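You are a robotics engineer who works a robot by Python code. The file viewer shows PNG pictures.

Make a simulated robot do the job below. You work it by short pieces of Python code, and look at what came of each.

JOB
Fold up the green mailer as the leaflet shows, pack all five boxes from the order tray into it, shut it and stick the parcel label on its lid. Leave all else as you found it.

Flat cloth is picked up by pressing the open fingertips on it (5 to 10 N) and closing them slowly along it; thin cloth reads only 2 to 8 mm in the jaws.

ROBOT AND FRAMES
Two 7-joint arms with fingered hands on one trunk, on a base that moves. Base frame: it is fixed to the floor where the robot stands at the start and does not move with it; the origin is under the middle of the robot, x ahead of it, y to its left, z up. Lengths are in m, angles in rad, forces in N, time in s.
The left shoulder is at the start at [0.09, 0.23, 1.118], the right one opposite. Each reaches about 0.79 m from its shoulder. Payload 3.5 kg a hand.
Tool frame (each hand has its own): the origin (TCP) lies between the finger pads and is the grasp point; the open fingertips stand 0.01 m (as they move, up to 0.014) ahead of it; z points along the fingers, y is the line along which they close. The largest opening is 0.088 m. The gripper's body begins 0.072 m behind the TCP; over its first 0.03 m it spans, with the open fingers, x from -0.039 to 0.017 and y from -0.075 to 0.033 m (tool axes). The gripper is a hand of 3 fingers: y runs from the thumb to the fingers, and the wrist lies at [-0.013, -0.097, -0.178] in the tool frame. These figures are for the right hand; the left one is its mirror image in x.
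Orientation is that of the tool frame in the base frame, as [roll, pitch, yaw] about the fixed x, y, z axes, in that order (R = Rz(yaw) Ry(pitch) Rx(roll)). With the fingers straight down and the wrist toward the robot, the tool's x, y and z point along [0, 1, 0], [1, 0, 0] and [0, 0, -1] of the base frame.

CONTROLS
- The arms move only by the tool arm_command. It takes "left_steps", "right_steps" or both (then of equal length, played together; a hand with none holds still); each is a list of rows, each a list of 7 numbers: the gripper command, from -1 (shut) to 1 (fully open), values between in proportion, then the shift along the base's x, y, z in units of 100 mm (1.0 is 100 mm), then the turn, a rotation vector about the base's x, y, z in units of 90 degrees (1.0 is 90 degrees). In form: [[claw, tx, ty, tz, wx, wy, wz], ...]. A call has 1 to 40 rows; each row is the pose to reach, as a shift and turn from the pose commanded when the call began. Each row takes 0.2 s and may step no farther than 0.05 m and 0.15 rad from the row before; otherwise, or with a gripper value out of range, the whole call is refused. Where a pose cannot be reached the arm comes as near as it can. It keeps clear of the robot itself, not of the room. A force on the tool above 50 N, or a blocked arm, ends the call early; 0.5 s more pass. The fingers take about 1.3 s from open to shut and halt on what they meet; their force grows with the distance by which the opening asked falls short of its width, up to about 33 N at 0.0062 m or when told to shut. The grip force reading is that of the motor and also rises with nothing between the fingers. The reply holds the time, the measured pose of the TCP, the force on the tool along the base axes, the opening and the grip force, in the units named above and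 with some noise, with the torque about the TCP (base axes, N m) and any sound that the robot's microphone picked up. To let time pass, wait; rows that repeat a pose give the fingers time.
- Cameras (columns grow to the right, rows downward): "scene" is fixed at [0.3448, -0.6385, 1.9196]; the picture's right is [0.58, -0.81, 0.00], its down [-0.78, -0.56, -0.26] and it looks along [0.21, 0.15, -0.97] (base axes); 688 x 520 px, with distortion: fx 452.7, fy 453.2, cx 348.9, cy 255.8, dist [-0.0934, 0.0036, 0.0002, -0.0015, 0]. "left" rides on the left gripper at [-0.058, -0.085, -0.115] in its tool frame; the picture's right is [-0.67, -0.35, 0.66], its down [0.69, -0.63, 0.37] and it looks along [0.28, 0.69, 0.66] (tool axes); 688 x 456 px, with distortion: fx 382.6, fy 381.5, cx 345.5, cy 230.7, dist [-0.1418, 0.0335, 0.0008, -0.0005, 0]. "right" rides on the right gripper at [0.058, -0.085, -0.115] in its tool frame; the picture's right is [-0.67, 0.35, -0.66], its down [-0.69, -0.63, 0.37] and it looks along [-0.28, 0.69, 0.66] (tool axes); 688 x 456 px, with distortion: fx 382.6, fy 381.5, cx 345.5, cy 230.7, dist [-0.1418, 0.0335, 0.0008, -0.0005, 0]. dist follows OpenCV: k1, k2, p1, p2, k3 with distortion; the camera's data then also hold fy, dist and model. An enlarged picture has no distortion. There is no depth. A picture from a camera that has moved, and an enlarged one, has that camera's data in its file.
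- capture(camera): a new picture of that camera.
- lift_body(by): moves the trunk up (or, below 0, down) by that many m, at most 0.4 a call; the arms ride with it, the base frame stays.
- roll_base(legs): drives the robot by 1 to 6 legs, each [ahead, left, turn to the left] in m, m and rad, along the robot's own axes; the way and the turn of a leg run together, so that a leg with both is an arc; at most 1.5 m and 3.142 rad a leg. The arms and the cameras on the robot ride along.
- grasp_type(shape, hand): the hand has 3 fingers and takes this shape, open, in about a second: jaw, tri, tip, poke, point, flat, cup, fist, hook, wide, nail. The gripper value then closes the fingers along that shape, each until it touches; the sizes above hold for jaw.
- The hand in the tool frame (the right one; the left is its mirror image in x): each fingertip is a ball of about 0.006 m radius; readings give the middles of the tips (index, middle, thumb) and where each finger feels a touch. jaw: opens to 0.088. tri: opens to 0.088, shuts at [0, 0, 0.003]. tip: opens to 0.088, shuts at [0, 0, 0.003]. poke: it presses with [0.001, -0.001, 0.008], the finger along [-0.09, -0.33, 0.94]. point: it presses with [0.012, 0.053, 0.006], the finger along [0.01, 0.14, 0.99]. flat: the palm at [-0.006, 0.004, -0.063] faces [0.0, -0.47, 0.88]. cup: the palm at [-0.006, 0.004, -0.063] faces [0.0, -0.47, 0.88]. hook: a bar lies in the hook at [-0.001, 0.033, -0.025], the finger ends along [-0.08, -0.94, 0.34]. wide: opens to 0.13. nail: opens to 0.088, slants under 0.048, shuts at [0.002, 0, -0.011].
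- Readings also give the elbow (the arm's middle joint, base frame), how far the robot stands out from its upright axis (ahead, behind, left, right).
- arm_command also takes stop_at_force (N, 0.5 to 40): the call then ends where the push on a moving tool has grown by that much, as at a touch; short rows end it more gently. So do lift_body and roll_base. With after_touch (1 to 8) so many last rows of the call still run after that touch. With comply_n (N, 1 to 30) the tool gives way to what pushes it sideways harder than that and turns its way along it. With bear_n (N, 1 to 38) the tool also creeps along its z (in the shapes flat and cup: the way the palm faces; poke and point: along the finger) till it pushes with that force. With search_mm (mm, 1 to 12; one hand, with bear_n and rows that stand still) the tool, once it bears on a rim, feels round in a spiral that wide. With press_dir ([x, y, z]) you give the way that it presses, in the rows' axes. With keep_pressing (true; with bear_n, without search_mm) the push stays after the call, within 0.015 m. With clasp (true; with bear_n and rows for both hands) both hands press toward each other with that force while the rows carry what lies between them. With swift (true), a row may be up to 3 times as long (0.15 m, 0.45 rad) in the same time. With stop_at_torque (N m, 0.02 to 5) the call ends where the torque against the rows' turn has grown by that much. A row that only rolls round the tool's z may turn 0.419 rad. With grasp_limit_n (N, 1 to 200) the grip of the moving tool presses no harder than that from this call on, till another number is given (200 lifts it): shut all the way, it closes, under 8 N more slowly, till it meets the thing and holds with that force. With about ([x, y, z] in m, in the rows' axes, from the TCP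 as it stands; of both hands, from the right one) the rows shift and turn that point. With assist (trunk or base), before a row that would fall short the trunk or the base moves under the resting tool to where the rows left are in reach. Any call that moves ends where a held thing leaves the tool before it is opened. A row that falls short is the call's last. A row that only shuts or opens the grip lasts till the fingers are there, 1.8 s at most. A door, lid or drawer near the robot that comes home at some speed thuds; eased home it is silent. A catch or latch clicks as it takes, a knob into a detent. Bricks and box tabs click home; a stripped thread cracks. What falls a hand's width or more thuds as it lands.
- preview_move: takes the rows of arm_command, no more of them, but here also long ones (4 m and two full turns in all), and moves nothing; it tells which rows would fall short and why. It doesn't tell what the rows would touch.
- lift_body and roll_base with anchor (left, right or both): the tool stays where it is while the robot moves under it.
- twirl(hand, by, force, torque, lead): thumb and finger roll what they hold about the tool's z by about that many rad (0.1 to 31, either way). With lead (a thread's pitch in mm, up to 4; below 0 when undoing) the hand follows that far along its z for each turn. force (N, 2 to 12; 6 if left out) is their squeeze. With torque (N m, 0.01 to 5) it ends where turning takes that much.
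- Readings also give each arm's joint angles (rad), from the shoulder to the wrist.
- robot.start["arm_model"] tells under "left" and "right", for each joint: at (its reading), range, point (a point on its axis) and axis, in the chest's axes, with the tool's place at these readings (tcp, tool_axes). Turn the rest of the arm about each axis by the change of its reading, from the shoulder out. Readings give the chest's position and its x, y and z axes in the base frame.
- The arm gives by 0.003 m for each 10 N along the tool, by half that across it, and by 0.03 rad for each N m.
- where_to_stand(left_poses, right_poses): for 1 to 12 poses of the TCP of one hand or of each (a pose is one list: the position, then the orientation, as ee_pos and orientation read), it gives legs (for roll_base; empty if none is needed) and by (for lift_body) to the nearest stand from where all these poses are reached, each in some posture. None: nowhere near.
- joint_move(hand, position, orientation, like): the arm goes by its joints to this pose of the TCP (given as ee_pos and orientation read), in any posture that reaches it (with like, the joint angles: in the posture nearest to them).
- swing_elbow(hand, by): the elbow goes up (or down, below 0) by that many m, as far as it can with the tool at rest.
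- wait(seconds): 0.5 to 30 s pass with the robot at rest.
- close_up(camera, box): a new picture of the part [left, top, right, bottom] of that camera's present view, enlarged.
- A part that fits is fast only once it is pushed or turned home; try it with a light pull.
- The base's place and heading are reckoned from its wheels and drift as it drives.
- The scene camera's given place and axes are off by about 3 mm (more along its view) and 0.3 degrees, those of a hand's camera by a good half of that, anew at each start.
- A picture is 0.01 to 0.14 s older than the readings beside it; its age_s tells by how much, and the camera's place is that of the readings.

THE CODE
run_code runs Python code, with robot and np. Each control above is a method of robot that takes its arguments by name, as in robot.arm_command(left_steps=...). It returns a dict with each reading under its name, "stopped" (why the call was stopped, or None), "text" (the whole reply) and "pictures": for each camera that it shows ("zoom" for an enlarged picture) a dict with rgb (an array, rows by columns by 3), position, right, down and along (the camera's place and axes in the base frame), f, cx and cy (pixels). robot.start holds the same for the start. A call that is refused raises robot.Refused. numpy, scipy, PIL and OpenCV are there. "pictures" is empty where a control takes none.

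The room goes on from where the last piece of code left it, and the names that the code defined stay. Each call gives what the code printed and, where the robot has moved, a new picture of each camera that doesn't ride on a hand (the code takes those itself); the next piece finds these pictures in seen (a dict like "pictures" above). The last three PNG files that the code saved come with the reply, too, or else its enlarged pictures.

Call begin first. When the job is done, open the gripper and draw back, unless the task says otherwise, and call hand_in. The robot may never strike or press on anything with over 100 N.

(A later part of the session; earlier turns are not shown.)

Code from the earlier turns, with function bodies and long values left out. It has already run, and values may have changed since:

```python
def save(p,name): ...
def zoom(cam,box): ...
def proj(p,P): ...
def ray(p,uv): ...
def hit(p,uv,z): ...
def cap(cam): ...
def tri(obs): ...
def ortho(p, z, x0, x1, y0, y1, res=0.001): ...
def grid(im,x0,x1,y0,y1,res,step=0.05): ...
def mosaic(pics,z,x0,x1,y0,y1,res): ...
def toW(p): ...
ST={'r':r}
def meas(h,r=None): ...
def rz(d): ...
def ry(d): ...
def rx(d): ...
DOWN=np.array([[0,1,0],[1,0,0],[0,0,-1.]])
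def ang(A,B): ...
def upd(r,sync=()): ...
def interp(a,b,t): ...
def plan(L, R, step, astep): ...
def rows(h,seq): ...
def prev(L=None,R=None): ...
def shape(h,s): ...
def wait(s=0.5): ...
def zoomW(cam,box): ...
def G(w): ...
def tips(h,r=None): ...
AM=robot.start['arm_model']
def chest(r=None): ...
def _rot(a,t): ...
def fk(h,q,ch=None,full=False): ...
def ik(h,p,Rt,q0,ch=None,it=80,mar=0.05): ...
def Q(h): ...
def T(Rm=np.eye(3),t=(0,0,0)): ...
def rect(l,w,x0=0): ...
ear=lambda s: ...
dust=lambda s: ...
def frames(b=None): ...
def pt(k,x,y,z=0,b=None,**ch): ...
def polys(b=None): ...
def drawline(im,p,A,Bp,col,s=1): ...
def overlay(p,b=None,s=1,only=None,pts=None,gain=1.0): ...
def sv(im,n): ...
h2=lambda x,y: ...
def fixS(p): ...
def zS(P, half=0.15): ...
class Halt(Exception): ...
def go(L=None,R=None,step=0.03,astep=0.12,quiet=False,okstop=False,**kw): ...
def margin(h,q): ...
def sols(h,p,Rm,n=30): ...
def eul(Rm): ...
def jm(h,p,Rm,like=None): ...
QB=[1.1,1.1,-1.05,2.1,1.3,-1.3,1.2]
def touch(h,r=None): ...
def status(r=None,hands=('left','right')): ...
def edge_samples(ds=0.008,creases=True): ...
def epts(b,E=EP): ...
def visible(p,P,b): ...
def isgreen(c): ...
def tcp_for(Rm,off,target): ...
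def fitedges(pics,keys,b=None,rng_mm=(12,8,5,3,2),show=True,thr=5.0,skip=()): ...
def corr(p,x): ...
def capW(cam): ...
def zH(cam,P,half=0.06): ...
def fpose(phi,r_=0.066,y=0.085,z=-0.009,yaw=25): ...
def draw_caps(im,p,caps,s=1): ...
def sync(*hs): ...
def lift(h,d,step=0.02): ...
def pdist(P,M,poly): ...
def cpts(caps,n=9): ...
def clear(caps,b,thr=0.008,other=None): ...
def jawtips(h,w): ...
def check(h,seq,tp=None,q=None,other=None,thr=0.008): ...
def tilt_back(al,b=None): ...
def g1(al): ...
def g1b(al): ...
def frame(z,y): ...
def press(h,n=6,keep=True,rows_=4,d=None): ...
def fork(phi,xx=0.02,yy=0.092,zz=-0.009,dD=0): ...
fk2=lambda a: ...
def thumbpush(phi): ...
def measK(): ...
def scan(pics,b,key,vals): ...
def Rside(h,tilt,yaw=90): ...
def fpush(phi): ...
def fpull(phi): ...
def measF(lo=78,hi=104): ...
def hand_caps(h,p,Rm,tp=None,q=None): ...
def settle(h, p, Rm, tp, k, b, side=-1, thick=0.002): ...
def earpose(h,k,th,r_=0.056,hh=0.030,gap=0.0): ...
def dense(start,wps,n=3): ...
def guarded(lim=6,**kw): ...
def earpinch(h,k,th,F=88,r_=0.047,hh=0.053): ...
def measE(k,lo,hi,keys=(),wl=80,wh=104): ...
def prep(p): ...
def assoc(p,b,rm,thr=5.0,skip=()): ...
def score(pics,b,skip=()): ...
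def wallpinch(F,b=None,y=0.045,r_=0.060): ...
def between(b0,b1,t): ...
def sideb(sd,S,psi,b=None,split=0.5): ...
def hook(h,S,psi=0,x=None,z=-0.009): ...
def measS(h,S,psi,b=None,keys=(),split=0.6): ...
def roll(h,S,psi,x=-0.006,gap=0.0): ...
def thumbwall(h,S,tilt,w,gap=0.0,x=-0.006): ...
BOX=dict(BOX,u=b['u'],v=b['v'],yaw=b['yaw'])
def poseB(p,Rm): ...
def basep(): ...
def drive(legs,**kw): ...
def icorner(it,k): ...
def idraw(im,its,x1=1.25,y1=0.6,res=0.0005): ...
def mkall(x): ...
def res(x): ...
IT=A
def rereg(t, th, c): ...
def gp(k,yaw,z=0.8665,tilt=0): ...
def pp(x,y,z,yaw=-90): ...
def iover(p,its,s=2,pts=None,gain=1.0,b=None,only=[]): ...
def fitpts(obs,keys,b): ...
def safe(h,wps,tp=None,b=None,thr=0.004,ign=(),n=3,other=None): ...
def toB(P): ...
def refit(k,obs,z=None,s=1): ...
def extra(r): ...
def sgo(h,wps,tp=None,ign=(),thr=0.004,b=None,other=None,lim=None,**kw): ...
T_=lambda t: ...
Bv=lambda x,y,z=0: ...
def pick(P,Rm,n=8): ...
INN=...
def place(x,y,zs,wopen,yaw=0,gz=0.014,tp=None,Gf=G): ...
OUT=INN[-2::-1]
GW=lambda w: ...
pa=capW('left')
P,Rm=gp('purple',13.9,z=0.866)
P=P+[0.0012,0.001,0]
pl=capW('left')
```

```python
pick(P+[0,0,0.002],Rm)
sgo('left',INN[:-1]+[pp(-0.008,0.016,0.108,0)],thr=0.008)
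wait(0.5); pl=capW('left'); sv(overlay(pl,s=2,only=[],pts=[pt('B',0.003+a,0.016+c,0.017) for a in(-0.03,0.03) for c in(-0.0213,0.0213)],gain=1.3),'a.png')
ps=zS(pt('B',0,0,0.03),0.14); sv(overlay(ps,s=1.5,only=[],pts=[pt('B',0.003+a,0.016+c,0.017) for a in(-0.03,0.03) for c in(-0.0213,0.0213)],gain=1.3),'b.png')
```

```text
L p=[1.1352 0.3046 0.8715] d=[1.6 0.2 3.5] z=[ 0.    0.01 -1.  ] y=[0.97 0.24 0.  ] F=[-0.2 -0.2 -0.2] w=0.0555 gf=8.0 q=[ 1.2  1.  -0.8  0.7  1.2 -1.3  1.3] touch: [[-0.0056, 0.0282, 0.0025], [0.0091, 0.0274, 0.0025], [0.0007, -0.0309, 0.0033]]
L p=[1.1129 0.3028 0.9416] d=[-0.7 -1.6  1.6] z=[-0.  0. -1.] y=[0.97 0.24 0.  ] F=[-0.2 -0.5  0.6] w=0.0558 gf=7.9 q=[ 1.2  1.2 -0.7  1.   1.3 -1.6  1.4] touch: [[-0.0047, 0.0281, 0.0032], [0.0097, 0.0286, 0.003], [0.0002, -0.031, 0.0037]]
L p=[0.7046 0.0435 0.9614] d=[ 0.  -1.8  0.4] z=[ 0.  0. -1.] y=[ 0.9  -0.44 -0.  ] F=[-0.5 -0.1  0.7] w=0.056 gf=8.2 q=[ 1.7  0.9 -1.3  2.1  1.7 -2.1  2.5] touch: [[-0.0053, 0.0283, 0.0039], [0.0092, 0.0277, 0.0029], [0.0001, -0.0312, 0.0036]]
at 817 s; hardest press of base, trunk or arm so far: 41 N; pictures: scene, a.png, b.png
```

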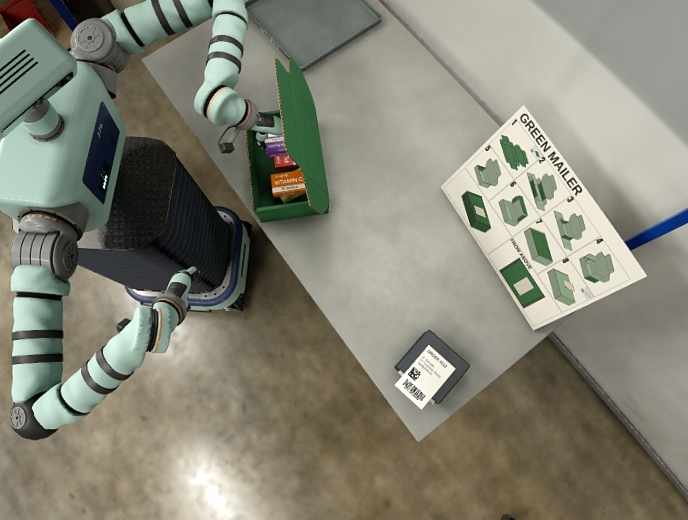

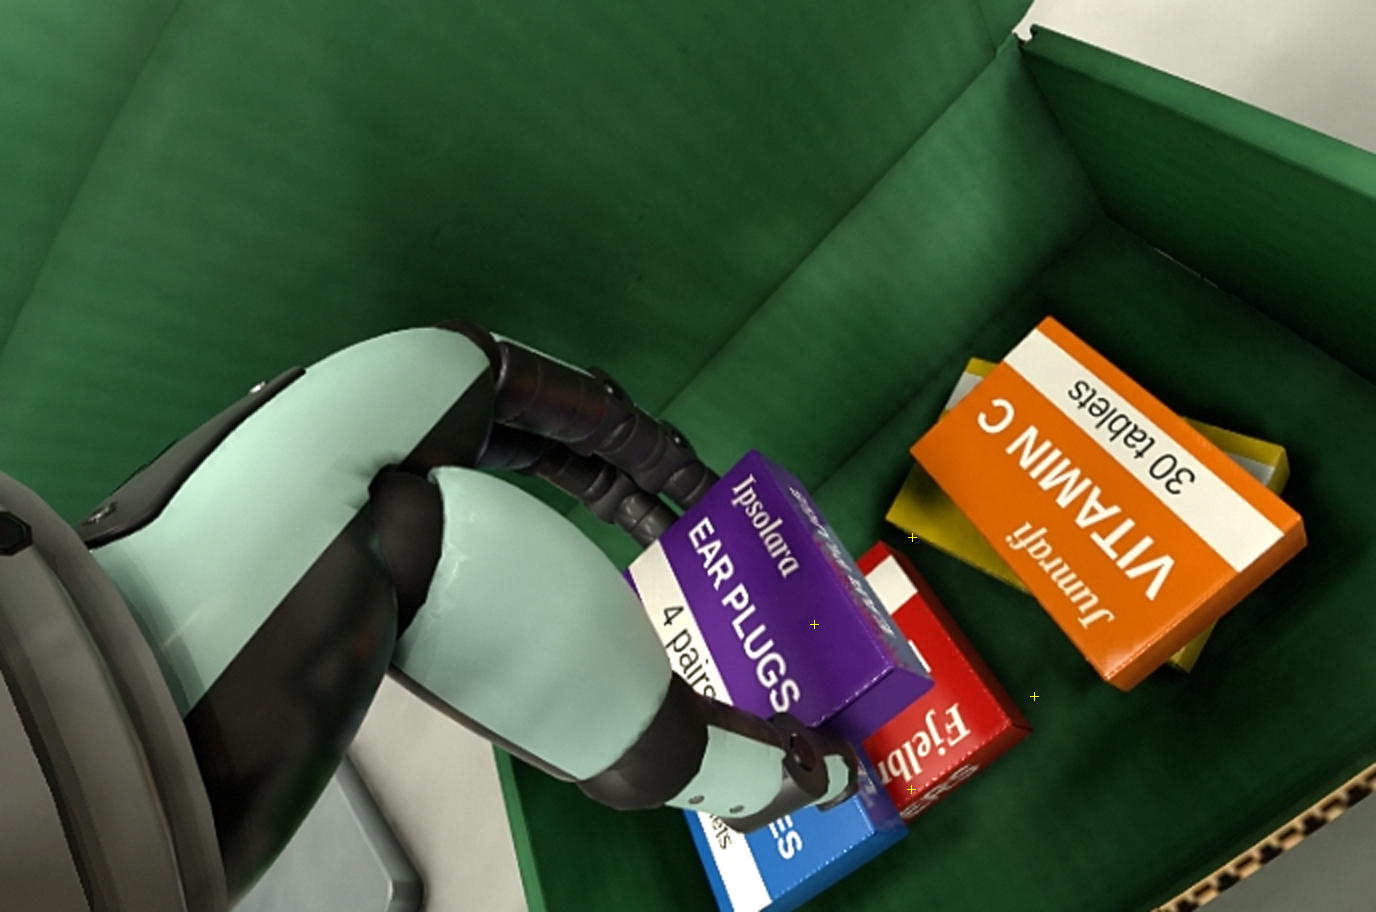

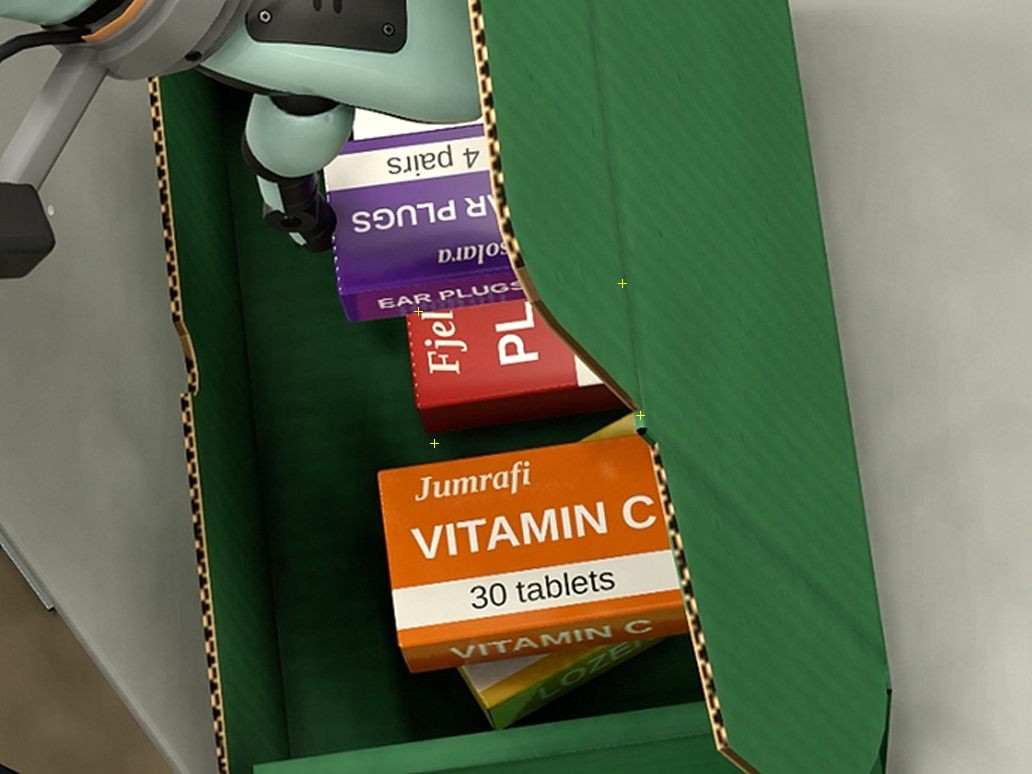

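```python
pl=place(0.003,0.019,0.0166,0.07,gz=0.017)
sgo('left',[(pt('B',-0.06,0.06,0.125),rz(BOX['yaw']-45)@DOWN,G(0.05))],thr=0.008,grasp_limit_n=200)
wait(0.5); pl=capW('left'); sv(overlay(pl,s=2,only=[],gain=1.3),'a.png')
ps=zS(pt('B',0,0,0.05),0.2); sv(overlay(ps,s=1.5,only=[],gain=1.3),'b.png')
```

```text
>> stopped in row 4 (left hand): the force on the tool changed by as much as was asked; the commanded pose now lies on the row's line, as far along as the tool got
touch z 0.0016999999999999238 True
L p=[0.7154 0.0422 0.8882] d=[ 0.1  0.  -0.1] z=[ 0.    0.01 -1.  ] y=[ 0.9  -0.44 -0.  ] F=[0.8 0.9 0.4] w=0.0689 gf=0.0 q=[ 1.5  0.9 -1.3  2.1  1.5 -2.   2.4] 
L p=[0.6786 0.1082 0.9771] d=[ 1.2  0.3 -0.9] z=[ 0. -0. -1.] y=[ 0.32 -0.95  0.  ] F=[ 0.1 -0.3  0.5] w=0.0493 gf=0.0 q=[ 1.3  1.3 -0.9  2.4  1.6 -1.5  1.3]
at 830 s; hardest press of base, trunk or arm so far: 41 N; pictures: scene, a.png, b.png
```

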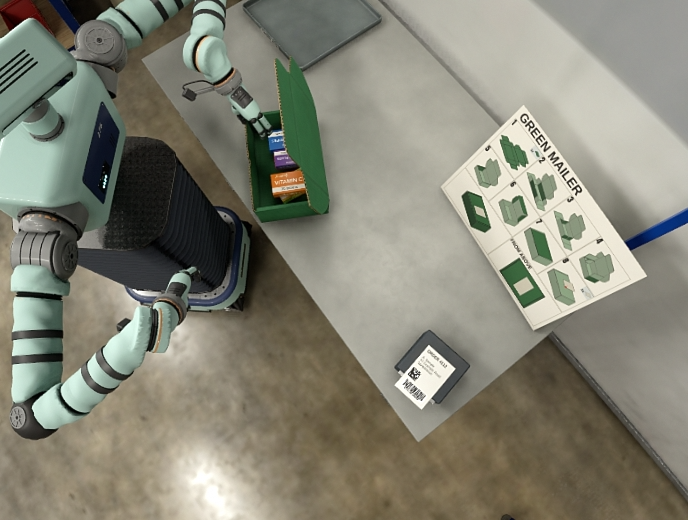

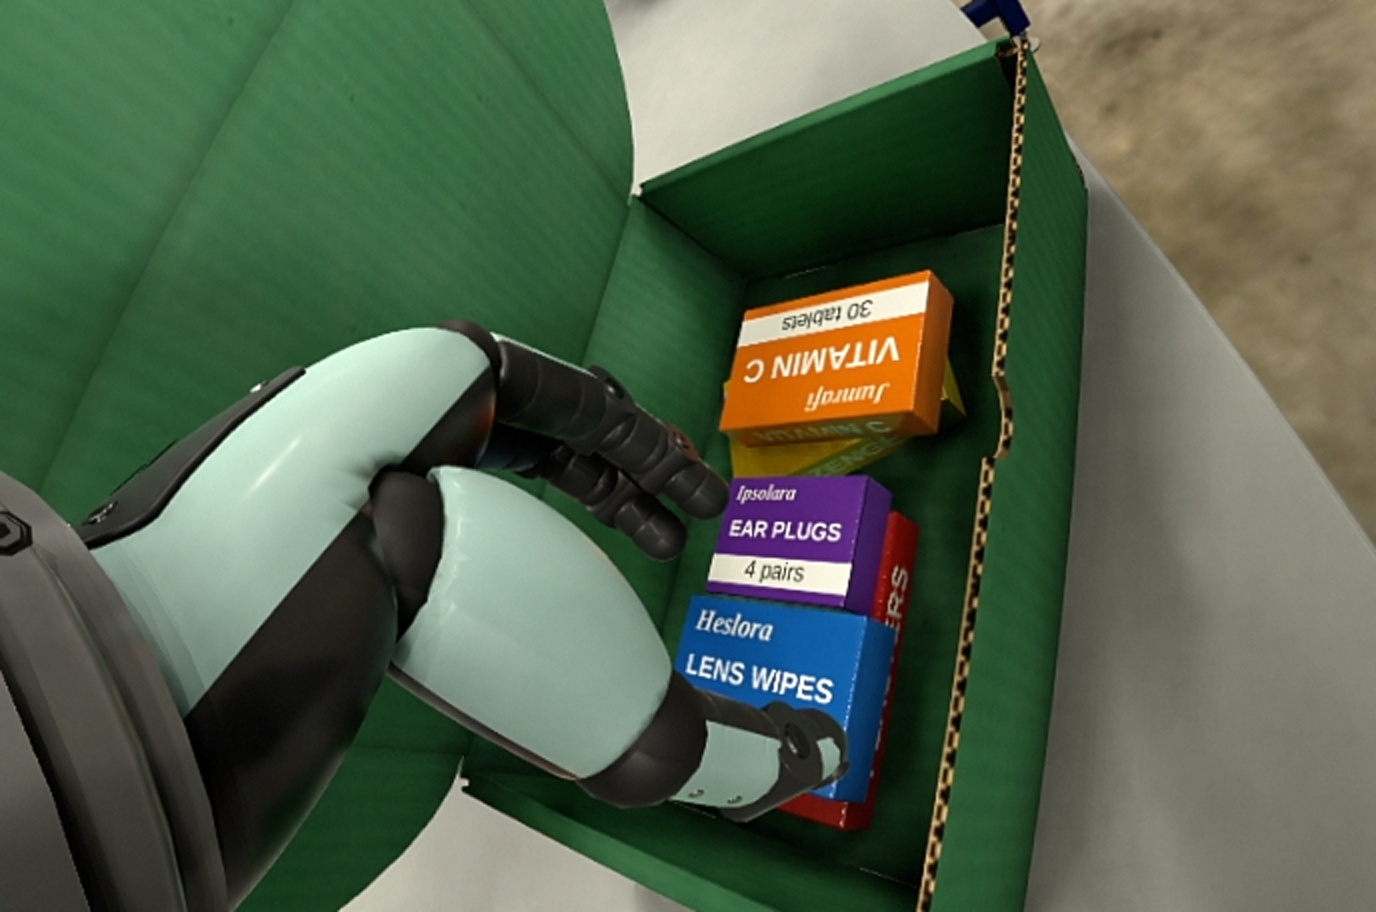

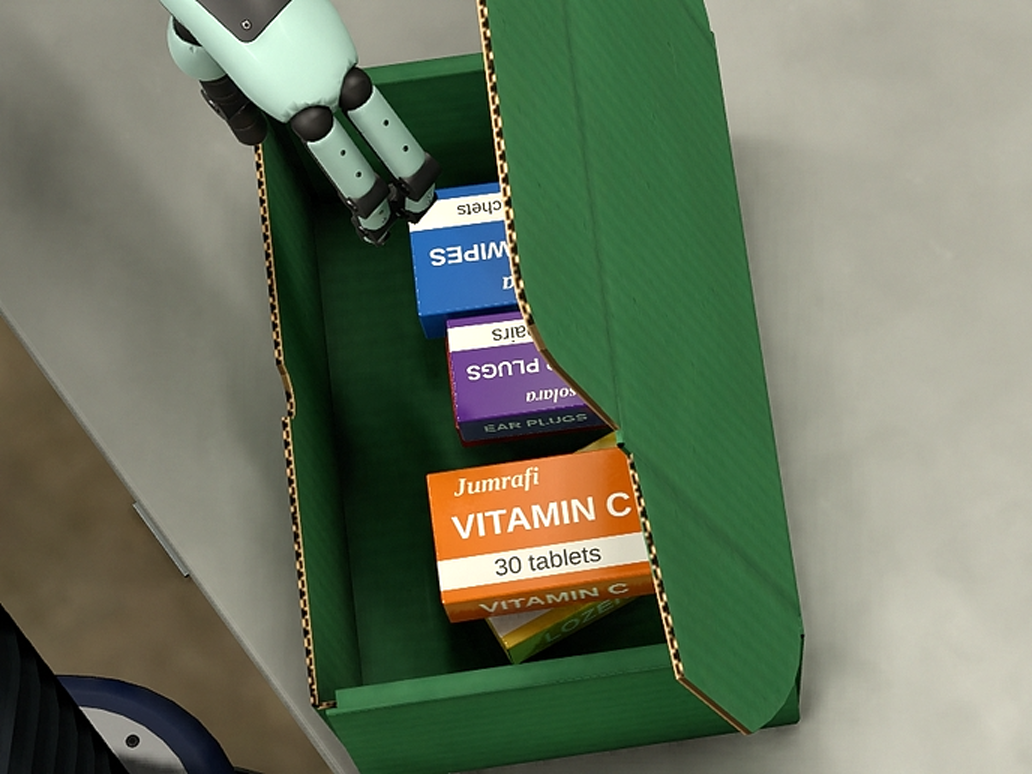

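```python
def chestAt(dist,trunk,lat=0.0,dyaw=0):
    ahead=np.interp(trunk,[0.02,0.10,0.18],[0.026,0.003,-0.012]); z=np.interp(trunk,[0.02,0.10,0.18],[1.1127,1.1915,1.27]); pit=np.interp(trunk,[0.02,0.10,0.18],[10.7,5.5,1.5])
    Ry=rz(BOX['yaw']+dyaw); base=pt('B',-dist,lat,0); base[2]=0
    return base+Ry@np.array([ahead,0,z]),Ry@ry(pit)
def lidb(al,**k): return dict(BOX,D=180-BOX['K']-al,**k)
SG={'right':-1,'left':1}
def tuckpinch(h,al,be,gam=0,thumb_in=True,lead=0,xx=0.045,yy=0.098):
    b=lidb(al,U=be); M=frames(dict(b,U=be+lead))['U'][:3,:3]; s=SG[h]
    z=-s*M[:,1]*np.cos(np.radians(gam))-M[:,0]*np.sin(np.radians(gam)); Rm=frame(z,-M[:,2] if thumb_in else M[:,2])
    return pt('U',xx,s*yy,-0.001,b=b)-Rm[:,2]*0.002,Rm
def dustpinch(h,al,ph,gam=40,lead=0,dd=0.05,ss=0.118,thumb_in=False):
    k='DL' if h=='left' else 'DR'; b=lidb(al,**{k:ph}); Fr=frames(dict(b,**{k:ph+lead})); M=Fr[k][:3,:3]; sdir=Fr['D'][:3,0]
    z=-sdir*np.cos(np.radians(gam))-M[:,0]*np.sin(np.radians(gam)); Rm=frame(z,-M[:,2] if thumb_in else M[:,2])
    return pt(k,dd,-SG[h]*ss,-0.001,b=b)-Rm[:,2]*0.002,Rm
def study(h,seq,ch,tp,q0=None,verbose=True,thr=0.004,ign=()):
    q=np.array(QB if q0 is None else q0); worst=0; out=[]
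    # walk in from the rest posture
    p0=fk(h,q,ch)[:2]
    for t in np.linspace(0.1,1,10): q,e=ik(h,*interp(p0,seq[0][0],t),q,ch)
    for pose,b in seq:
        q,e=ik(h,*pose,q,ch); worst=max(worst,e)
        if verbose:
            pts=fk(h,q,ch,True)[2]; caps=hand_caps(h,*pose,tp)+[('fore',pts[3],pts[5],0.047),('upper',pts[1],pts[3],0.055)]
            print('  ',toB(pose[0]).round(3),q.round(1),'e%.3f'%e,'elb',toB(pts[3]).round(2),{k:v for k,v in clear(caps,b,thr).items() if not any(s in k for s in ign)})
    return worst
ch=chestAt(0.52,0.12)
for ti in (True,False):
  for gam in (0,25,50):
    seq=[(tuckpinch('right',73,be,gam,ti),lidb(73,U=be)) for be in (0,25,50,75,100)]
    print('tuck thumb_in',ti,gam); study('right',seq,ch,jawtips('right',0.002),ign=('d-U',))
```

```text
tuck thumb_in True 0
   [ 0.032 -0.1    0.277] [ 0.6  0.7 -0.4  1.7  2.3 -0.5  0.2] e0.000 elb [-0.31 -0.4   0.17] {}
   [ 0.015 -0.1    0.268] [ 0.5  0.4 -0.1  1.6  2.4 -0.9 -0.3] e0.000 elb [-0.32 -0.33  0.11] {}
   [ 0.003 -0.1    0.252] [ 0.6  0.2  0.1  1.4  2.7 -1.4 -0.7] e0.000 elb [-0.31 -0.29  0.11] {}
   [-0.001 -0.1    0.233] [ 0.7  0.1  0.3  1.1  2.8 -2.  -0.8] e0.000 elb [-0.27 -0.24  0.13] {}
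   [ 0.004 -0.1    0.214] [ 1.  -0.   0.9  0.8  2.8 -2.8 -0.6] e0.027 elb [-0.23 -0.2   0.18] {}
tuck thumb_in True 25
   [ 0.032 -0.1    0.278] [ 0.8  1.  -0.6  1.9  1.3 -0.4  1.2] e0.000 elb [-0.29 -0.46  0.26] {}
   [ 0.015 -0.1    0.269] [ 0.6  1.  -0.6  1.9  1.   0.   0.9] e0.000 elb [-0.31 -0.46  0.22] {}
   [ 0.003 -0.1    0.253] [ 0.6  0.9 -0.7  1.8  0.6  0.5  0.6] e0.000 elb [-0.32 -0.45  0.21] {}
   [-0.001 -0.1    0.233] [ 0.6  0.8 -0.8  1.5  0.2  1.1  0.3] e0.000 elb [-0.3  -0.42  0.18] {}
   [ 0.003 -0.1    0.214] [ 0.8  0.6 -0.8  1.1 -0.3  1.7 -0. ] e0.000 elb [-0.27 -0.37  0.18] {}
tuck thumb_in True 50
   [ 0.032 -0.099  0.279] [ 1.   1.1 -0.7  2.   1.1 -0.9  1.6] e0.000 elb [-0.26 -0.45  0.3 ] {}
   [ 0.014 -0.099  0.269] [ 0.7  0.9 -0.6  2.1  0.4 -0.7  1.6] e0.000 elb [-0.3  -0.45  0.22] {}
   [ 0.002 -0.099  0.253] [ 0.4  0.6 -0.4  2.1 -0.4 -0.2  1.4] e0.000 elb [-0.37 -0.39  0.12] {}
   [-0.002 -0.099  0.233] [ 0.2  0.1 -0.1  1.8 -0.8  0.7  0.9] e0.000 elb [-0.4  -0.27  0.07] {}
   [ 0.003 -0.099  0.214] [ 0.4  0.1  0.   1.3 -0.9  1.4  0.2] e0.000 elb [-0.35 -0.25  0.08] {'cam-F': -11, 'brk-F': 3, 'cam-FR': -21, 'brk-FR': 0, 'cam-SR': -24, 'brk-SR': -3, 'cam-TR': -15, 'cam-IR': -16}
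tuck thumb_in False 0
   [ 0.032 -0.1    0.277] [ 1.5  0.6 -1.7  0.4 -1.1  2.8 -1.7] e0.000 elb [-0.16 -0.28  0.36] {}
   [ 0.015 -0.1    0.268] [ 1.5  0.9 -1.5  1.  -0.8  1.9 -1.4] e0.000 elb [-0.19 -0.37  0.39] {}
   [ 0.003 -0.1    0.252] [ 1.5  1.  -1.5  1.4 -0.8  1.4 -1.5] e0.000 elb [-0.22 -0.41  0.39] {}
   [-0.001 -0.1    0.233] [ 1.4  1.2 -1.4  1.6 -0.9  1.  -1.6] e0.000 elb [-0.24 -0.44  0.39] {}
   [ 0.004 -0.1    0.214] [ 1.3  1.2 -1.3  1.8 -1.   0.6 -1.7] e0.000 elb [-0.26 -0.46  0.36] {}
tuck thumb_in False 25
   [ 0.032 -0.1    0.278] [ 1.2  0.5 -0.3  0.9  2.8 -2.5 -2. ] e0.036 elb [-0.18 -0.31  0.3 ] {}
   [ 0.015 -0.1    0.269] [ 1.1  0.6 -0.2  1.3  2.6 -2.4 -2.2] e0.000 elb [-0.2  -0.34  0.25] {}
   [ 0.003 -0.1    0.253] [ 0.8  0.4  0.   1.7  2.2 -2.4 -2.4] e0.000 elb [-0.24 -0.32  0.18] {}
   [-0.001 -0.1    0.233] [ 0.7  0.1  0.2  1.9  1.7 -2.4 -2.9] e0.000 elb [-0.29 -0.24  0.12] {}
   [ 0.003 -0.1    0.214] [ 0.8 -0.4  0.7  2.   2.  -2.8 -3. ] e0.074 elb [-0.29 -0.12  0.15] {}
tuck thumb_in False 50
   [ 0.032 -0.099  0.279] [ 1.4  0.5 -0.4  1.   2.8 -2.7 -1.5] e0.018 elb [-0.17 -0.3   0.33] {}
   [ 0.014 -0.099  0.269] [ 1.1  0.5 -0.2  1.5  2.5 -2.7 -1.6] e0.000 elb [-0.2  -0.32  0.25] {}
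   [ 0.002 -0.099  0.253] [ 0.8  0.2  0.   1.9  2.  -2.8 -1.8] e0.000 elb [-0.24 -0.26  0.16] {}
   [-0.002 -0.099  0.233] [ 0.6 -0.3  0.2  2.2  1.1 -2.3 -2.9] e0.000 elb [-0.33 -0.14  0.11] {}
   [ 0.003 -0.099  0.214] [ 0.4  0.5 -0.4  2.1  0.7 -1.  -2.9] e0.000 elb [-0.37 -0.37  0.11] {}
at 830 s; hardest press of base, trunk or arm so far: 41 N; pictures: none, as the robot has not moved
```

```python
for dist,tr in [(0.52,0.12)]:
 ch=chestAt(dist,tr)
 for ti in (False,True):
  for gam in (30,45,70):
    st=[(78,0),(78,25),(78,50),(78,75),(78,100),(60,97),(42,95)]
    seq=[(dustpinch('right',al,ph,gam,thumb_in=ti),lidb(al,U=66,DR=ph,DL=ph)) for al,ph in st]
    print('dust thumb_in',ti,gam); study('right',seq,ch,jawtips('right',0.002),ign=('d-DR',))
```

```text
dust thumb_in False 30
   [ 0.068 -0.17   0.195] [ 1.6  0.4 -0.8  0.2  2.8 -2.8 -2. ] e0.002 elb [-0.16 -0.24  0.37] {}
   [ 0.047 -0.166  0.19 ] [ 1.6  0.4 -0.6  0.1  2.6 -2.6 -1.9] e0.041 elb [-0.16 -0.24  0.37] {}
   [ 0.03  -0.153  0.187] [ 1.5  0.4 -0.3  0.1  2.3 -2.3 -1.7] e0.088 elb [-0.16 -0.25  0.37] {}
   [ 0.019 -0.133  0.184] [ 1.5  0.4 -0.2  0.1  2.  -2.1 -1.6] e0.134 elb [-0.16 -0.25  0.37] {}
   [ 0.018 -0.111  0.184] [ 1.6  0.3 -0.1  0.1  1.7 -1.7 -1.2] e0.170 elb [-0.16 -0.21  0.38] {'palm-U': 0, 'f1p-U': 3}
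   [-0.011 -0.114  0.156] [ 1.3  0.4 -0.   0.1  2.2 -1.8 -2. ] e0.216 elb [-0.17 -0.27  0.3 ] {'palm-U': 1, 'f1p-U': 4}
   [-0.031 -0.116  0.12 ] [ 0.9  0.2  1.5  0.1  1.6 -2.1 -3. ] e0.203 elb [-0.24 -0.29  0.17] {'palm-U': 2, 'fore-table': -34}
dust thumb_in False 45
   [ 0.068 -0.17   0.194] [ 1.5  0.4 -0.6  0.2  2.8 -2.8 -2.1] e0.010 elb [-0.16 -0.26  0.36] {}
   [ 0.047 -0.166  0.19 ] [ 1.5  0.4 -0.3  0.1  2.6 -2.6 -2.1] e0.044 elb [-0.16 -0.27  0.36] {}
   [ 0.03  -0.153  0.186] [ 1.4  0.4 -0.2  0.1  2.4 -2.3 -2. ] e0.100 elb [-0.16 -0.27  0.35] {}
   [ 0.019 -0.133  0.184] [ 1.4  0.4 -0.1  0.1  2.2 -2.  -1.9] e0.155 elb [-0.16 -0.27  0.34] {}
   [ 0.018 -0.111  0.184] [ 1.5  0.3 -0.1  0.1  1.8 -1.6 -1.6] e0.202 elb [-0.16 -0.23  0.36] {}
   [-0.012 -0.114  0.155] [ 1.   0.2  1.3  0.1  1.6 -1.9 -3. ] e0.216 elb [-0.22 -0.29  0.2 ] {'fore-table': -20}
   [-0.031 -0.116  0.119] [ 0.9  0.2  2.   0.1  1.5 -2.4 -3. ] e0.190 elb [-0.26 -0.28  0.15] {'fore-table': -13}
dust thumb_in False 70
   [ 0.069 -0.171  0.194] [ 1.4  0.4 -0.3  0.1  2.8 -2.8 -2.3] e0.033 elb [-0.16 -0.27  0.34] {}
   [ 0.047 -0.166  0.189] [ 1.3  0.5 -0.1  0.1  2.8 -2.7 -2.3] e0.036 elb [-0.17 -0.29  0.32] {}
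   [ 0.029 -0.153  0.185] [ 1.3  0.5 -0.1  0.1  2.7 -2.3 -2.5] e0.101 elb [-0.18 -0.3   0.3 ] {}
   [ 0.019 -0.133  0.183] [ 1.2  0.4 -0.   0.1  2.7 -2.  -2.7] e0.162 elb [-0.18 -0.29  0.26] {}
   [ 0.018 -0.111  0.183] [ 1.1  0.2  1.3  0.1  1.6 -1.9 -3. ] e0.214 elb [-0.2  -0.28  0.22] {}
   [-0.012 -0.114  0.154] [ 0.9  0.2  2.1  0.1  1.5 -2.5 -3. ] e0.195 elb [-0.25 -0.28  0.15] {'fore-table': -36}
   [-0.031 -0.115  0.118] [ 0.8  0.1  2.5  0.1  1.5 -2.8 -3. ] e0.161 elb [-0.28 -0.25  0.12] {'palm-F': -9, 'tbase-F': -4, 'f0p-F': -2, 'palm-FR': 2, 'tbase-FR': -4, 'tbase-SR': -7, 'palm-TR': 4, 'tbase-TR': -6, 'palm-IR': 4, 'tbase-IR': 1, 'fore-table': -5}
dust thumb_in True 30
   [ 0.068 -0.17   0.195] [ 1.   1.1 -0.8  1.8  1.2 -0.9  1.3] e0.000 elb [-0.27 -0.46  0.3 ] {}
   [ 0.047 -0.166  0.19 ] [ 0.9  1.  -0.7  2.   0.8 -1.4  2.1] e0.000 elb [-0.28 -0.45  0.26] {}
   [ 0.03  -0.153  0.187] [ 0.8  0.7 -0.7  2.1  0.8 -2.1  2.7] e0.000 elb [-0.25 -0.39  0.21] {}
   [ 0.019 -0.133  0.184] [ 0.7  0.2 -0.5  1.9  0.6 -2.6  3. ] e0.000 elb [-0.27 -0.25  0.13] {}
   [ 0.018 -0.111  0.184] [ 0.8 -0.3 -0.2  1.6 -0.1 -2.5  3. ] e0.000 elb [-0.3  -0.11  0.15] {'tbase-U': -1}
   [-0.011 -0.114  0.156] [ 0.4 -0.2 -0.5  1.8 -0.4 -2.1  3. ] e0.000 elb [-0.36 -0.15  0.09] {'tbase-U': 1}
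   [-0.031 -0.116  0.12 ] [ 0.1 -0.4 -0.4  1.8 -1.1 -1.4  3. ] e0.005 elb [-0.46 -0.12  0.08] {'tbase-U': 2}
dust thumb_in True 45
   [ 0.068 -0.17   0.194] [ 0.9  1.1 -0.8  1.7  1.4 -0.6  1.1] e0.000 elb [-0.29 -0.47  0.28] {}
   [ 0.047 -0.166  0.19 ] [ 0.6  0.9 -0.5  2.   0.7 -1.1  2. ] e0.000 elb [-0.31 -0.45  0.2 ] {}
   [ 0.03  -0.153  0.186] [ 0.5  0.5 -0.5  2.1  0.4 -1.7  2.4] e0.000 elb [-0.31 -0.37  0.13] {}
   [ 0.019 -0.133  0.184] [ 0.6  0.2 -0.5  2.   0.1 -2.1  2.8] e0.000 elb [-0.31 -0.25  0.1 ] {}
   [ 0.018 -0.111  0.184] [ 0.6 -0.3 -0.3  1.7 -0.4 -2.2  3. ] e0.000 elb [-0.32 -0.13  0.12] {}
   [-0.012 -0.114  0.155] [ 0.3 -0.3 -0.4  1.8 -0.9 -1.7  3. ] e0.000 elb [-0.41 -0.12  0.09] {}
   [-0.031 -0.116  0.119] [-0.1 -0.4 -0.3  1.8 -1.5 -0.9  3. ] e0.044 elb [-0.5  -0.13  0.08] {}
dust thumb_in True 70
   [ 0.069 -0.171  0.194] [ 0.6  0.9 -0.5  1.5  2.2 -0.6  0.3] e0.000 elb [-0.31 -0.44  0.21] {}
   [ 0.047 -0.166  0.189] [ 0.9  1.2 -1.2  1.9  2.3  0.6  0. ] e0.000 elb [-0.3  -0.48  0.31] {}
   [ 0.029 -0.153  0.185] [ 0.9  1.  -1.3  2.1  2.2  1.5 -0.4] e0.000 elb [-0.27 -0.45  0.27] {}
   [ 0.019 -0.133  0.183] [ 1.   0.7 -1.3  2.   1.8  2.3 -0.9] e0.000 elb [-0.24 -0.36  0.22] {}
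   [ 0.018 -0.111  0.183] [ 0.8  0.2 -0.9  1.6  1.1  2.8 -1.5] e0.000 elb [-0.26 -0.24  0.14] {}
   [-0.012 -0.114  0.154] [ 0.8  0.3 -1.1  1.6  0.9  2.8 -1.2] e0.000 elb [-0.27 -0.27  0.13] {}
   [-0.031 -0.115  0.118] [ 0.7  0.2 -1.2  1.3  0.7  2.8 -0.8] e0.000 elb [-0.29 -0.25  0.12] {'palm-F': -15, 'tbase-F': -3, 'f1p-F': -2, 'palm-FR': -7, 'f1p-FR': -6, 'palm-SR': -4, 'f1p-SR': -9, 'palm-TR': -6, 'f1p-TR': -6, 'palm-IR': -6, 'f1p-IR': 0, 'wrist-table': -8, 'fore-table': -13}
at 830 s; hardest press of base, trunk or arm so far: 41 N; pictures: none, as the robot has not moved
```

```python
rng=np.random.default_rng(1)
def multi(h,poses,ch,n=14,mid=None):
    rg=np.array(AM[h]['range']); mid=len(poses)//2 if mid is None else mid; res=[]
    for t in range(n):
        q0=np.array(QB) if t==0 else np.r_[rng.uniform([0.3,0.4,-1.5,1.2],[1.6,1.3,0,2.1]),rng.uniform(-2.3,2.3,3)]
        q,e=ik(h,*poses[mid],q0,ch)
        if e>0.002: continue
        Qs={mid:q}; worst=0
        for rngi in (range(mid+1,len(poses)),range(mid-1,-1,-1)):
            qq=q
            for i in rngi: qq,e=ik(h,*poses[i],qq,ch); Qs[i]=qq; worst=max(worst,e)
        Qa=np.array([Qs[i] for i in range(len(poses))]); mar=np.minimum(Qa-rg[:,0],rg[:,1]-Qa).min()
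        res.append((worst,mar,Qa))
    res.sort(key=lambda r:(r[0]>0.002,-r[1] if r[0]<=0.002 else r[0])); return res
st=[(78,0),(78,15),(78,30),(78,45),(78,60),(78,80),(78,100),(66,98),(54,96),(44,95)]
for dist,tr in [(0.43,0.12),(0.47,0.12)]:
  ch=chestAt(dist,tr)
  for gam in (25,45):
    r=multi('right',[dustpinch('right',al,ph,gam) for al,ph in st],ch,n=10,mid=4)
    print(dist,gam)
    for w_,m_,Qa in r[:3]: print('  err %.3f mar %.2f'%(w_,m_),Qa[0].round(1),Qa[4].round(1),Qa[6].round(1),Qa[-1].round(1))
```

```text
0.43 25
  err 0.005 mar 0.05 [ 1.8  0.9 -1.8  1.3 -1.2  1.8 -0.3] [ 1.8  1.3 -1.9  2.  -0.9  0.6  1.1] [ 2.3  1.  -2.5  2.3 -0.1 -0.6  1.7] [ 1.8  0.8 -2.5  2.4 -0.1 -1.8  1.7]
  err 0.005 mar 0.05 [ 2.   0.8 -2.2  1.3 -0.8  1.7 -0.4] [ 2.1  1.2 -2.3  2.  -0.2  0.4  0.6] [ 2.1  1.1 -2.2  2.3  0.3 -0.6  1.2] [ 1.8  0.8 -2.5  2.4 -0.1 -1.8  1.7]
  err 0.005 mar 0.05 [ 1.3  0.9 -0.9  1.3  2.8 -2.3 -1.7] [ 1.1  1.3 -1.   2.   2.2 -1.  -1.2] [ 1.1  1.2 -1.   2.3  1.1 -1.   0.3] [-0.1  0.3 -0.3  2.4  0.7 -0.9 -1.2]
0.43 45
  err 0.000 mar 0.05 [ 1.9  0.9 -2.2  1.2 -0.6  1.7 -0.8] [ 1.8  1.4 -2.1  2.2  0.2  0.2 -0.1] [ 1.1  1.2 -1.3  2.5  0.4 -1.1  0.6] [-0.2  0.5 -0.5  2.3 -0.2 -0.2 -0.9]
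  err 0.002 mar 0.05 [ 1.8  1.  -1.9  1.2 -0.9  1.8 -0.7] [ 1.7  1.4 -1.9  2.2 -0.2  0.2  0.3] [ 1.5  1.2 -1.7  2.5  0.3 -1.1  0.9] [ 1.6  0.7 -2.5  2.3 -0.1 -2.3  1.7]
  err 0.008 mar 0.05 [ 2.   0.8 -2.5  1.2 -0.4  1.7 -0.9] [ 2.1  1.2 -2.5  2.1  1.   0.4 -0.9] [ 2.1  0.9 -2.4  2.4  2.5  1.2 -2.2] [ 1.   1.1 -1.9  2.3  1.6  1.4 -3. ]
0.47 25
  err 0.000 mar 0.14 [ 2.   0.7 -2.3  1.  -0.8  1.8 -0.6] [ 2.1  1.1 -2.3  1.8 -0.1  0.5  0.5] [ 2.   1.1 -2.1  2.2  0.4 -0.4  1. ] [ 1.3  1.1 -2.   2.3 -0.4 -1.2  1.1]
  err 0.000 mar 0.05 [ 1.7  0.8 -1.7  1.  -1.3  2.  -0.4] [ 1.6  1.3 -1.6  1.9 -1.   0.7  1.1] [ 2.3  0.9 -2.5  2.2 -0.3 -0.5  1.9] [ 1.8  0.8 -2.5  2.3 -0.2 -1.6  1.6]
  err 0.009 mar 0.05 [ 1.4  0.8 -0.9  1.   2.8 -2.4 -1.8] [ 1.1  1.2 -1.   1.8  2.2 -1.1 -1.3] [ 1.1  1.1 -1.1  2.2  1.1 -0.9  0.1] [ 0.5  1.  -1.   2.3 -0.1 -0.8  0.2]
0.47 45
  err 0.000 mar 0.16 [ 1.5  0.9 -1.4  0.9 -1.4  2.1 -0.7] [ 1.1  1.3 -1.2  2.  -1.1  0.5  1. ] [ 2.1  1.  -2.4  2.3  0.  -1.   1.5] [ 1.5  0.8 -2.3  2.2 -0.3 -1.9  1.5]
  err 0.000 mar 0.15 [ 1.7  0.8 -1.8  0.9 -1.   2.  -0.8] [ 1.6  1.4 -1.8  2.  -0.4  0.3  0.4] [ 1.7  1.2 -1.9  2.3  0.2 -0.9  1. ] [ 1.2  1.  -2.   2.2 -0.6 -1.5  1.1]
  err 0.000 mar 0.05 [ 1.9  0.7 -2.5  0.9 -0.5  2.  -1. ] [ 2.1  1.2 -2.5  2.   0.8  0.5 -0.7] [ 0.9  1.  -0.9  2.3  0.6 -1.1  0.2] [ 0.2  0.8 -0.9  2.2 -0.9 -0.6  0.3]
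at 830 s; hardest press of base, trunk or arm so far: 41 N; pictures: none, as the robot has not moved
```

```python
ch=chestAt(0.50,0.12)
def rep(h,poses,ch,n=10,top=3):
    for w_,m_,Qa in multi(h,poses,ch,n=n)[:top]: print('  err %.3f mar %.2f q6min %.1f'%(w_,m_,np.abs(Qa[:,5]).min()),Qa[0].round(1),Qa[len(Qa)//2].round(1),Qa[-1].round(1))
tk=[(0,40),(15,32),(30,25),(45,17),(60,10),(80,-3),(100,-15)]
for ti,gam in [(True,0),(True,12),(True,35),(False,0),(False,20)]:
    print('tuck',ti,gam); rep('right',[tuckpinch('right',75,be,gam,ti,ld) for be,ld in tk],ch)
def dustpose(h,al,ph,phh,alh=None,gam=30,dd=0.05,ss=0.12):
    Rm=dustpinch(h,al if alh is None else alh,phh,gam)[1]; k='DL' if h=='left' else 'DR'
    return pt(k,dd,-SG[h]*ss,-0.001,b=lidb(al,**{k:ph}))-Rm[:,2]*0.002,Rm
dk=[(78,0,45,78),(78,20,55,78),(78,40,66,78),(78,60,77,78),(78,80,88,78),(78,100,95,78),(62,97,95,75),(45,95,93,70)]
for gam in (15,30):
    print('dust',gam); rep('right',[dustpose('right',*a,gam=gam) for a in dk],ch)
    study('right',[(dustpose('right',*a,gam=gam),lidb(a[0],U=66,DR=a[1])) for a in dk],ch,jawtips('right',0.006),q0=[1.1,1.2,-1,1.6,2.4,-1.4,-1.3],ign=('d-DR',),thr=0.008)
```

```text
tuck True 0
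  err 0.000 mar 0.98 q6min 1.2 [ 1.2  1.  -1.4  1.5  0.7  1.2  0.9] [ 1.1  0.9 -1.3  1.4  0.3  1.5  0.6] [ 1.   0.7 -1.3  1.  -0.1  1.9  0.2]
  err 0.000 mar 0.93 q6min 1.3 [ 1.3  1.  -1.6  1.5  0.8  1.3  0.8] [ 1.2  0.9 -1.5  1.4  0.4  1.6  0.5] [ 1.1  0.7 -1.4  1.  -0.   1.9  0.1]
  err 0.000 mar 0.69 q6min 1.1 [ 1.   1.  -1.2  1.5 -2.  -1.1 -1.6] [ 1.   0.9 -1.2  1.4 -2.1 -1.4 -1.7] [ 1.   0.7 -1.1  1.  -2.2 -1.8 -1.7]
tuck True 12
  err 0.000 mar 0.86 q6min 0.5 [ 0.6  0.8 -0.5  1.6 -0.2  0.5  1.6] [ 0.5  0.6 -0.4  1.5 -0.4  0.9  1.2] [ 0.6  0.5 -0.4  1.2 -0.6  1.5  0.6]
  err 0.000 mar 0.86 q6min 0.5 [ 0.6  0.8 -0.6  1.7 -0.   0.5  1.5] [ 0.6  0.7 -0.5  1.6 -0.2  0.9  1.1] [ 0.6  0.6 -0.5  1.2 -0.5  1.5  0.6]
  err 0.000 mar 0.85 q6min 0.8 [ 1.   1.1 -1.2  1.7  0.8  0.8  0.8] [ 0.9  1.  -1.1  1.6  0.5  1.1  0.5] [ 0.9  0.8 -1.1  1.2  0.   1.6  0.2]
tuck True 35
  err 0.000 mar 0.56 q6min 0.0 [ 0.5  0.8 -0.5  2.   0.4 -0.1  1.2] [ 0.4  0.7 -0.4  1.9  0.   0.4  0.8] [ 0.4  0.5 -0.4  1.5 -0.3  1.   0.4]
  err 0.000 mar 0.55 q6min 0.0 [ 0.6  0.9 -0.5  2.  -0.1 -0.1  1.7] [ 0.3  0.5 -0.3  1.9 -0.4  0.4  1.2] [ 0.4  0.3 -0.2  1.5 -0.6  1.1  0.6]
  err 0.000 mar 0.55 q6min 0.0 [ 0.6  0.9 -0.6  2.  -0.6 -0.1  2.3] [ 0.3  0.4 -0.2  1.9 -0.9  0.5  1.6] [ 0.3  0.2 -0.   1.5 -0.9  1.2  0.8]
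tuck False 0
  err 0.000 mar 0.82 q6min 1.4 [ 1.2  0.8 -0.7  1.1 -1.5  2.  -1.3] [ 1.   0.9 -0.6  1.5 -1.6  1.7 -1.3] [ 0.8  0.9 -0.5  1.7 -1.7  1.4 -1.4]
  err 0.000 mar 0.81 q6min 1.0 [ 1.4  0.9 -1.1  1.1 -1.1  1.8 -1.4] [ 1.2  1.1 -1.   1.5 -1.2  1.4 -1.3] [ 1.1  1.1 -1.   1.7 -1.3  1.  -1.4]
  err 0.000 mar 0.05 q6min 0.7 [ 1.9  0.9 -2.1  1.1 -2.4 -1.7  2.4] [ 1.9  1.1 -2.2  1.5 -2.7 -1.1  1.9] [ 1.9  1.1 -2.2  1.7 -2.8 -0.7  1.3]
tuck False 20
  err 0.000 mar 0.56 q6min 1.1 [ 1.1  0.8 -0.6  1.4 -1.7  1.8 -0.8] [ 0.9  0.9 -0.5  1.8 -1.9  1.5 -0.7] [ 0.6  0.9 -0.4  2.  -2.   1.1 -0.8]
  err 0.000 mar 0.51 q6min 0.1 [ 2.   1.  -2.1  1.4 -0.4  1.2 -1.2] [ 1.9  1.2 -2.   1.8 -0.4  0.6 -1.2] [ 1.7  1.3 -1.9  2.  -0.4  0.1 -1.4]
  err 0.000 mar 0.18 q6min 0.1 [ 2.1  0.9 -2.4  1.4 -0.1  1.2 -1.4] [ 2.1  1.1 -2.3  1.8 -0.   0.6 -1.5] [ 1.8  1.3 -2.   2.   0.   0.1 -1.9]
dust 15
  err 0.000 mar 0.37 q6min 1.0 [ 1.3  0.8 -0.8  1.2  2.5 -1.9 -1.3] [ 1.   1.  -0.8  1.9  1.8 -1.2 -0.5] [ 0.8  1.  -0.8  2.1  1.2 -1.  -0.2]
  err 0.000 mar 0.32 q6min 0.9 [ 1.3  0.9 -1.   1.2  2.5 -1.8 -1.4] [ 1.1  1.1 -0.9  1.9  1.8 -1.  -0.5] [ 0.9  1.1 -1.   2.1  1.2 -0.9 -0.2]
  err 0.000 mar 0.32 q6min 0.9 [ 1.3  0.9 -1.   1.2  2.5 -1.8 -1.4] [ 1.1  1.1 -0.9  1.9  1.8 -1.  -0.5] [ 0.9  1.1 -1.   2.1  1.2 -0.9 -0.2]
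   [ 0.068 -0.169  0.197] [ 1.4  0.9 -1.   1.2  2.6 -1.7 -1.4] e0.000 elb [-0.18 -0.39  0.35] {'tp-DR': -1}
   [ 0.051 -0.167  0.193] [ 1.3  1.  -1.   1.4  2.5 -1.5 -1.3] e0.000 elb [-0.2  -0.42  0.35] {'tp-DR': 1}
   [ 0.036 -0.158  0.19 ] [ 1.2  1.1 -1.   1.6  2.3 -1.3 -1.1] e0.000 elb [-0.22 -0.44  0.35] {'tp-DR': 3}
   [ 0.025 -0.145  0.188] [ 1.2  1.1 -1.   1.7  2.1 -1.1 -0.9] e0.000 elb [-0.23 -0.45  0.35] {'f1p-U': 4, 'tp-DR': 4}
   [ 0.018 -0.129  0.186] [ 1.3  1.1 -1.1  1.9  1.8 -0.9 -0.6] e0.000 elb [-0.23 -0.45  0.36] {'palm-U': -3, 'f1p-U': -7, 'tp-DR': 6}
   [ 0.018 -0.111  0.186] [ 1.3  1.1 -1.2  1.9  1.6 -0.9 -0.3] e0.000 elb [-0.22 -0.44  0.36] {'palm-U': -17, 'f0p-U': 6, 'f1p-U': -8, 'tp-DR': 7}
   [-0.009 -0.114  0.162] [ 1.2  1.2 -1.2  2.1  1.4 -0.8 -0.2] e0.000 elb [-0.24 -0.46  0.35] {'palm-U': -13, 'f0p-U': -4, 'f1p-U': -8, 'tp-DR': 6}
   [-0.029 -0.116  0.129] [ 1.1  1.2 -1.2  2.1  1.1 -0.7 -0.1] e0.000 elb [-0.25 -0.46  0.32] {'palm-U': -8, 'f0p-U': -7, 'f1p-U': -7, 'tp-DR': 6}
dust 30
  err 0.000 mar 0.30 q6min 1.4 [ 1.   0.7 -0.3  1.3  2.3 -2.  -1.4] [ 0.6  0.6 -0.2  2.   1.5 -1.6 -0.6] [ 0.3  0.5 -0.3  2.2  1.  -1.4 -0.7]
  err 0.000 mar 0.29 q6min 1.0 [ 1.1  0.9 -0.7  1.3  2.4 -1.6 -1.6] [ 0.8  1.  -0.6  2.   1.4 -1.1 -0.5] [ 0.6  0.9 -0.7  2.2  0.9 -1.  -0.3]
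  err 0.000 mar 0.28 q6min 0.9 [ 1.2  1.  -0.8  1.3  2.5 -1.6 -1.6] [ 0.9  1.1 -0.8  2.   1.4 -0.9 -0.5] [ 0.7  1.  -0.8  2.2  0.8 -0.9 -0.2]
   [ 0.067 -0.17   0.197] [ 1.2  1.  -0.9  1.3  2.5 -1.5 -1.7] e0.000 elb [-0.21 -0.42  0.33] {'tp-DR': -4}
   [ 0.05  -0.167  0.193] [ 1.1  1.1 -0.9  1.6  2.4 -1.3 -1.5] e0.000 elb [-0.23 -0.45  0.32] {'tp-DR': -2}
   [ 0.035 -0.158  0.19 ] [ 1.1  1.1 -0.9  1.8  2.1 -1.  -1.3] e0.000 elb [-0.25 -0.46  0.32] {'tp-DR': 1}
   [ 0.024 -0.145  0.187] [ 1.1  1.2 -1.   1.9  1.8 -0.8 -1. ] e0.000 elb [-0.26 -0.47  0.33] {'tp-DR': 3}
   [ 0.018 -0.129  0.186] [ 1.1  1.2 -1.   2.   1.4 -0.8 -0.5] e0.000 elb [-0.25 -0.47  0.33] {'f1p-U': 6, 'tp-DR': 5}
   [ 0.018 -0.111  0.186] [ 1.1  1.1 -1.   2.1  1.2 -0.9 -0.1] e0.000 elb [-0.24 -0.45  0.32] {'palm-U': 1, 'f1p-U': 2, 'tp-DR': 7}
   [-0.009 -0.114  0.161] [ 1.   1.1 -1.   2.2  0.9 -0.9 -0. ] e0.000 elb [-0.26 -0.46  0.3 ] {'palm-U': -14, 'f1p-U': -7, 'tp-DR': 7}
   [-0.029 -0.116  0.128] [ 0.8  1.1 -1.   2.2  0.7 -0.8 -0. ] e0.000 elb [-0.28 -0.47  0.27] {'palm-U': -15, 'f0p-U': -2, 'f1p-U': -8, 'tp-DR': 6}
at 830 s; hardest press of base, trunk or arm so far: 41 N; pictures: none, as the robot has not moved
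```

```python
sgo('left',[(pt('B',-0.10,0.03,0.13),rz(BOX['yaw']-60)@DOWN)],thr=0.01)
upd(robot.lift_body(by=0.10),sync=('left','right'))
def driveTo(u,v,hd,**kw):
    b=basep(); d=rz(b[2]).T@np.array([u-b[0],v-b[1],0]); legs=[]
    if np.linalg.norm(d)>0.003: legs.append([float(d[0]),float(d[1]),0])
    if abs(hd-b[2])>0.3: legs.append([0,0,float(np.radians(hd-b[2]))])
    return drive(legs,**kw)
tb=pt('B',-0.50,0,0); print(tb,basep())
driveTo(tb[0],tb[1],BOX['yaw']); status(); print(ST['r']['trunk travel left (down, up)'],toB(chest()[0]))
pl=capW('left'); pr=capW('right'); ps=zS(pt('B',0,0,0.12),0.24)
sv(overlay(pl,s=1.5),'a.png'); sv(overlay(pr,s=1.5),'b.png')
```

```text
L p=[0.6301 0.1    0.9828] d=[ 1.8  1.4 -0.2] z=[-0.01  0.   -1.  ] y=[ 0.06 -1.   -0.  ] F=[-0.2 -0.6  0.2] w=0.0501 gf=0.1 q=[ 1.4  1.2 -0.9  2.4  1.7 -1.5  1.2] 
[0.2564 0.2489 0.853 ] [  0.2697   0.2659 -37.5904]
stopped None base [  0.2553   0.2489 -26.7042]
L p=[0.6425 0.1574 1.0832] d=[0. 0. 0.] z=[ 0.  0. -1.] y=[ 0.26 -0.97 -0.  ] F=[ 0.  -0.4  0. ] w=0.0501 gf=0.0 q=[ 1.4  1.2 -1.1  2.3  1.6 -1.3  1. ] 
R p=[ 0.425  -0.1425  1.069 ] d=[0. 0. 0.] z=[-0.01  0.   -1.  ] y=[ 0.52  0.85 -0.  ] F=[-0.3 -0.1  1. ] w=0.0503 gf=0.0 q=[ 0.3  1.6 -0.1  2.2  2.5 -1.4 -0.4] 
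[-0.293, 0.162] [-0.5066  0.0005  0.3648]
at 834 s; hardest press of base, trunk or arm so far: 41 N; pictures: scene, a.png, b.png
```

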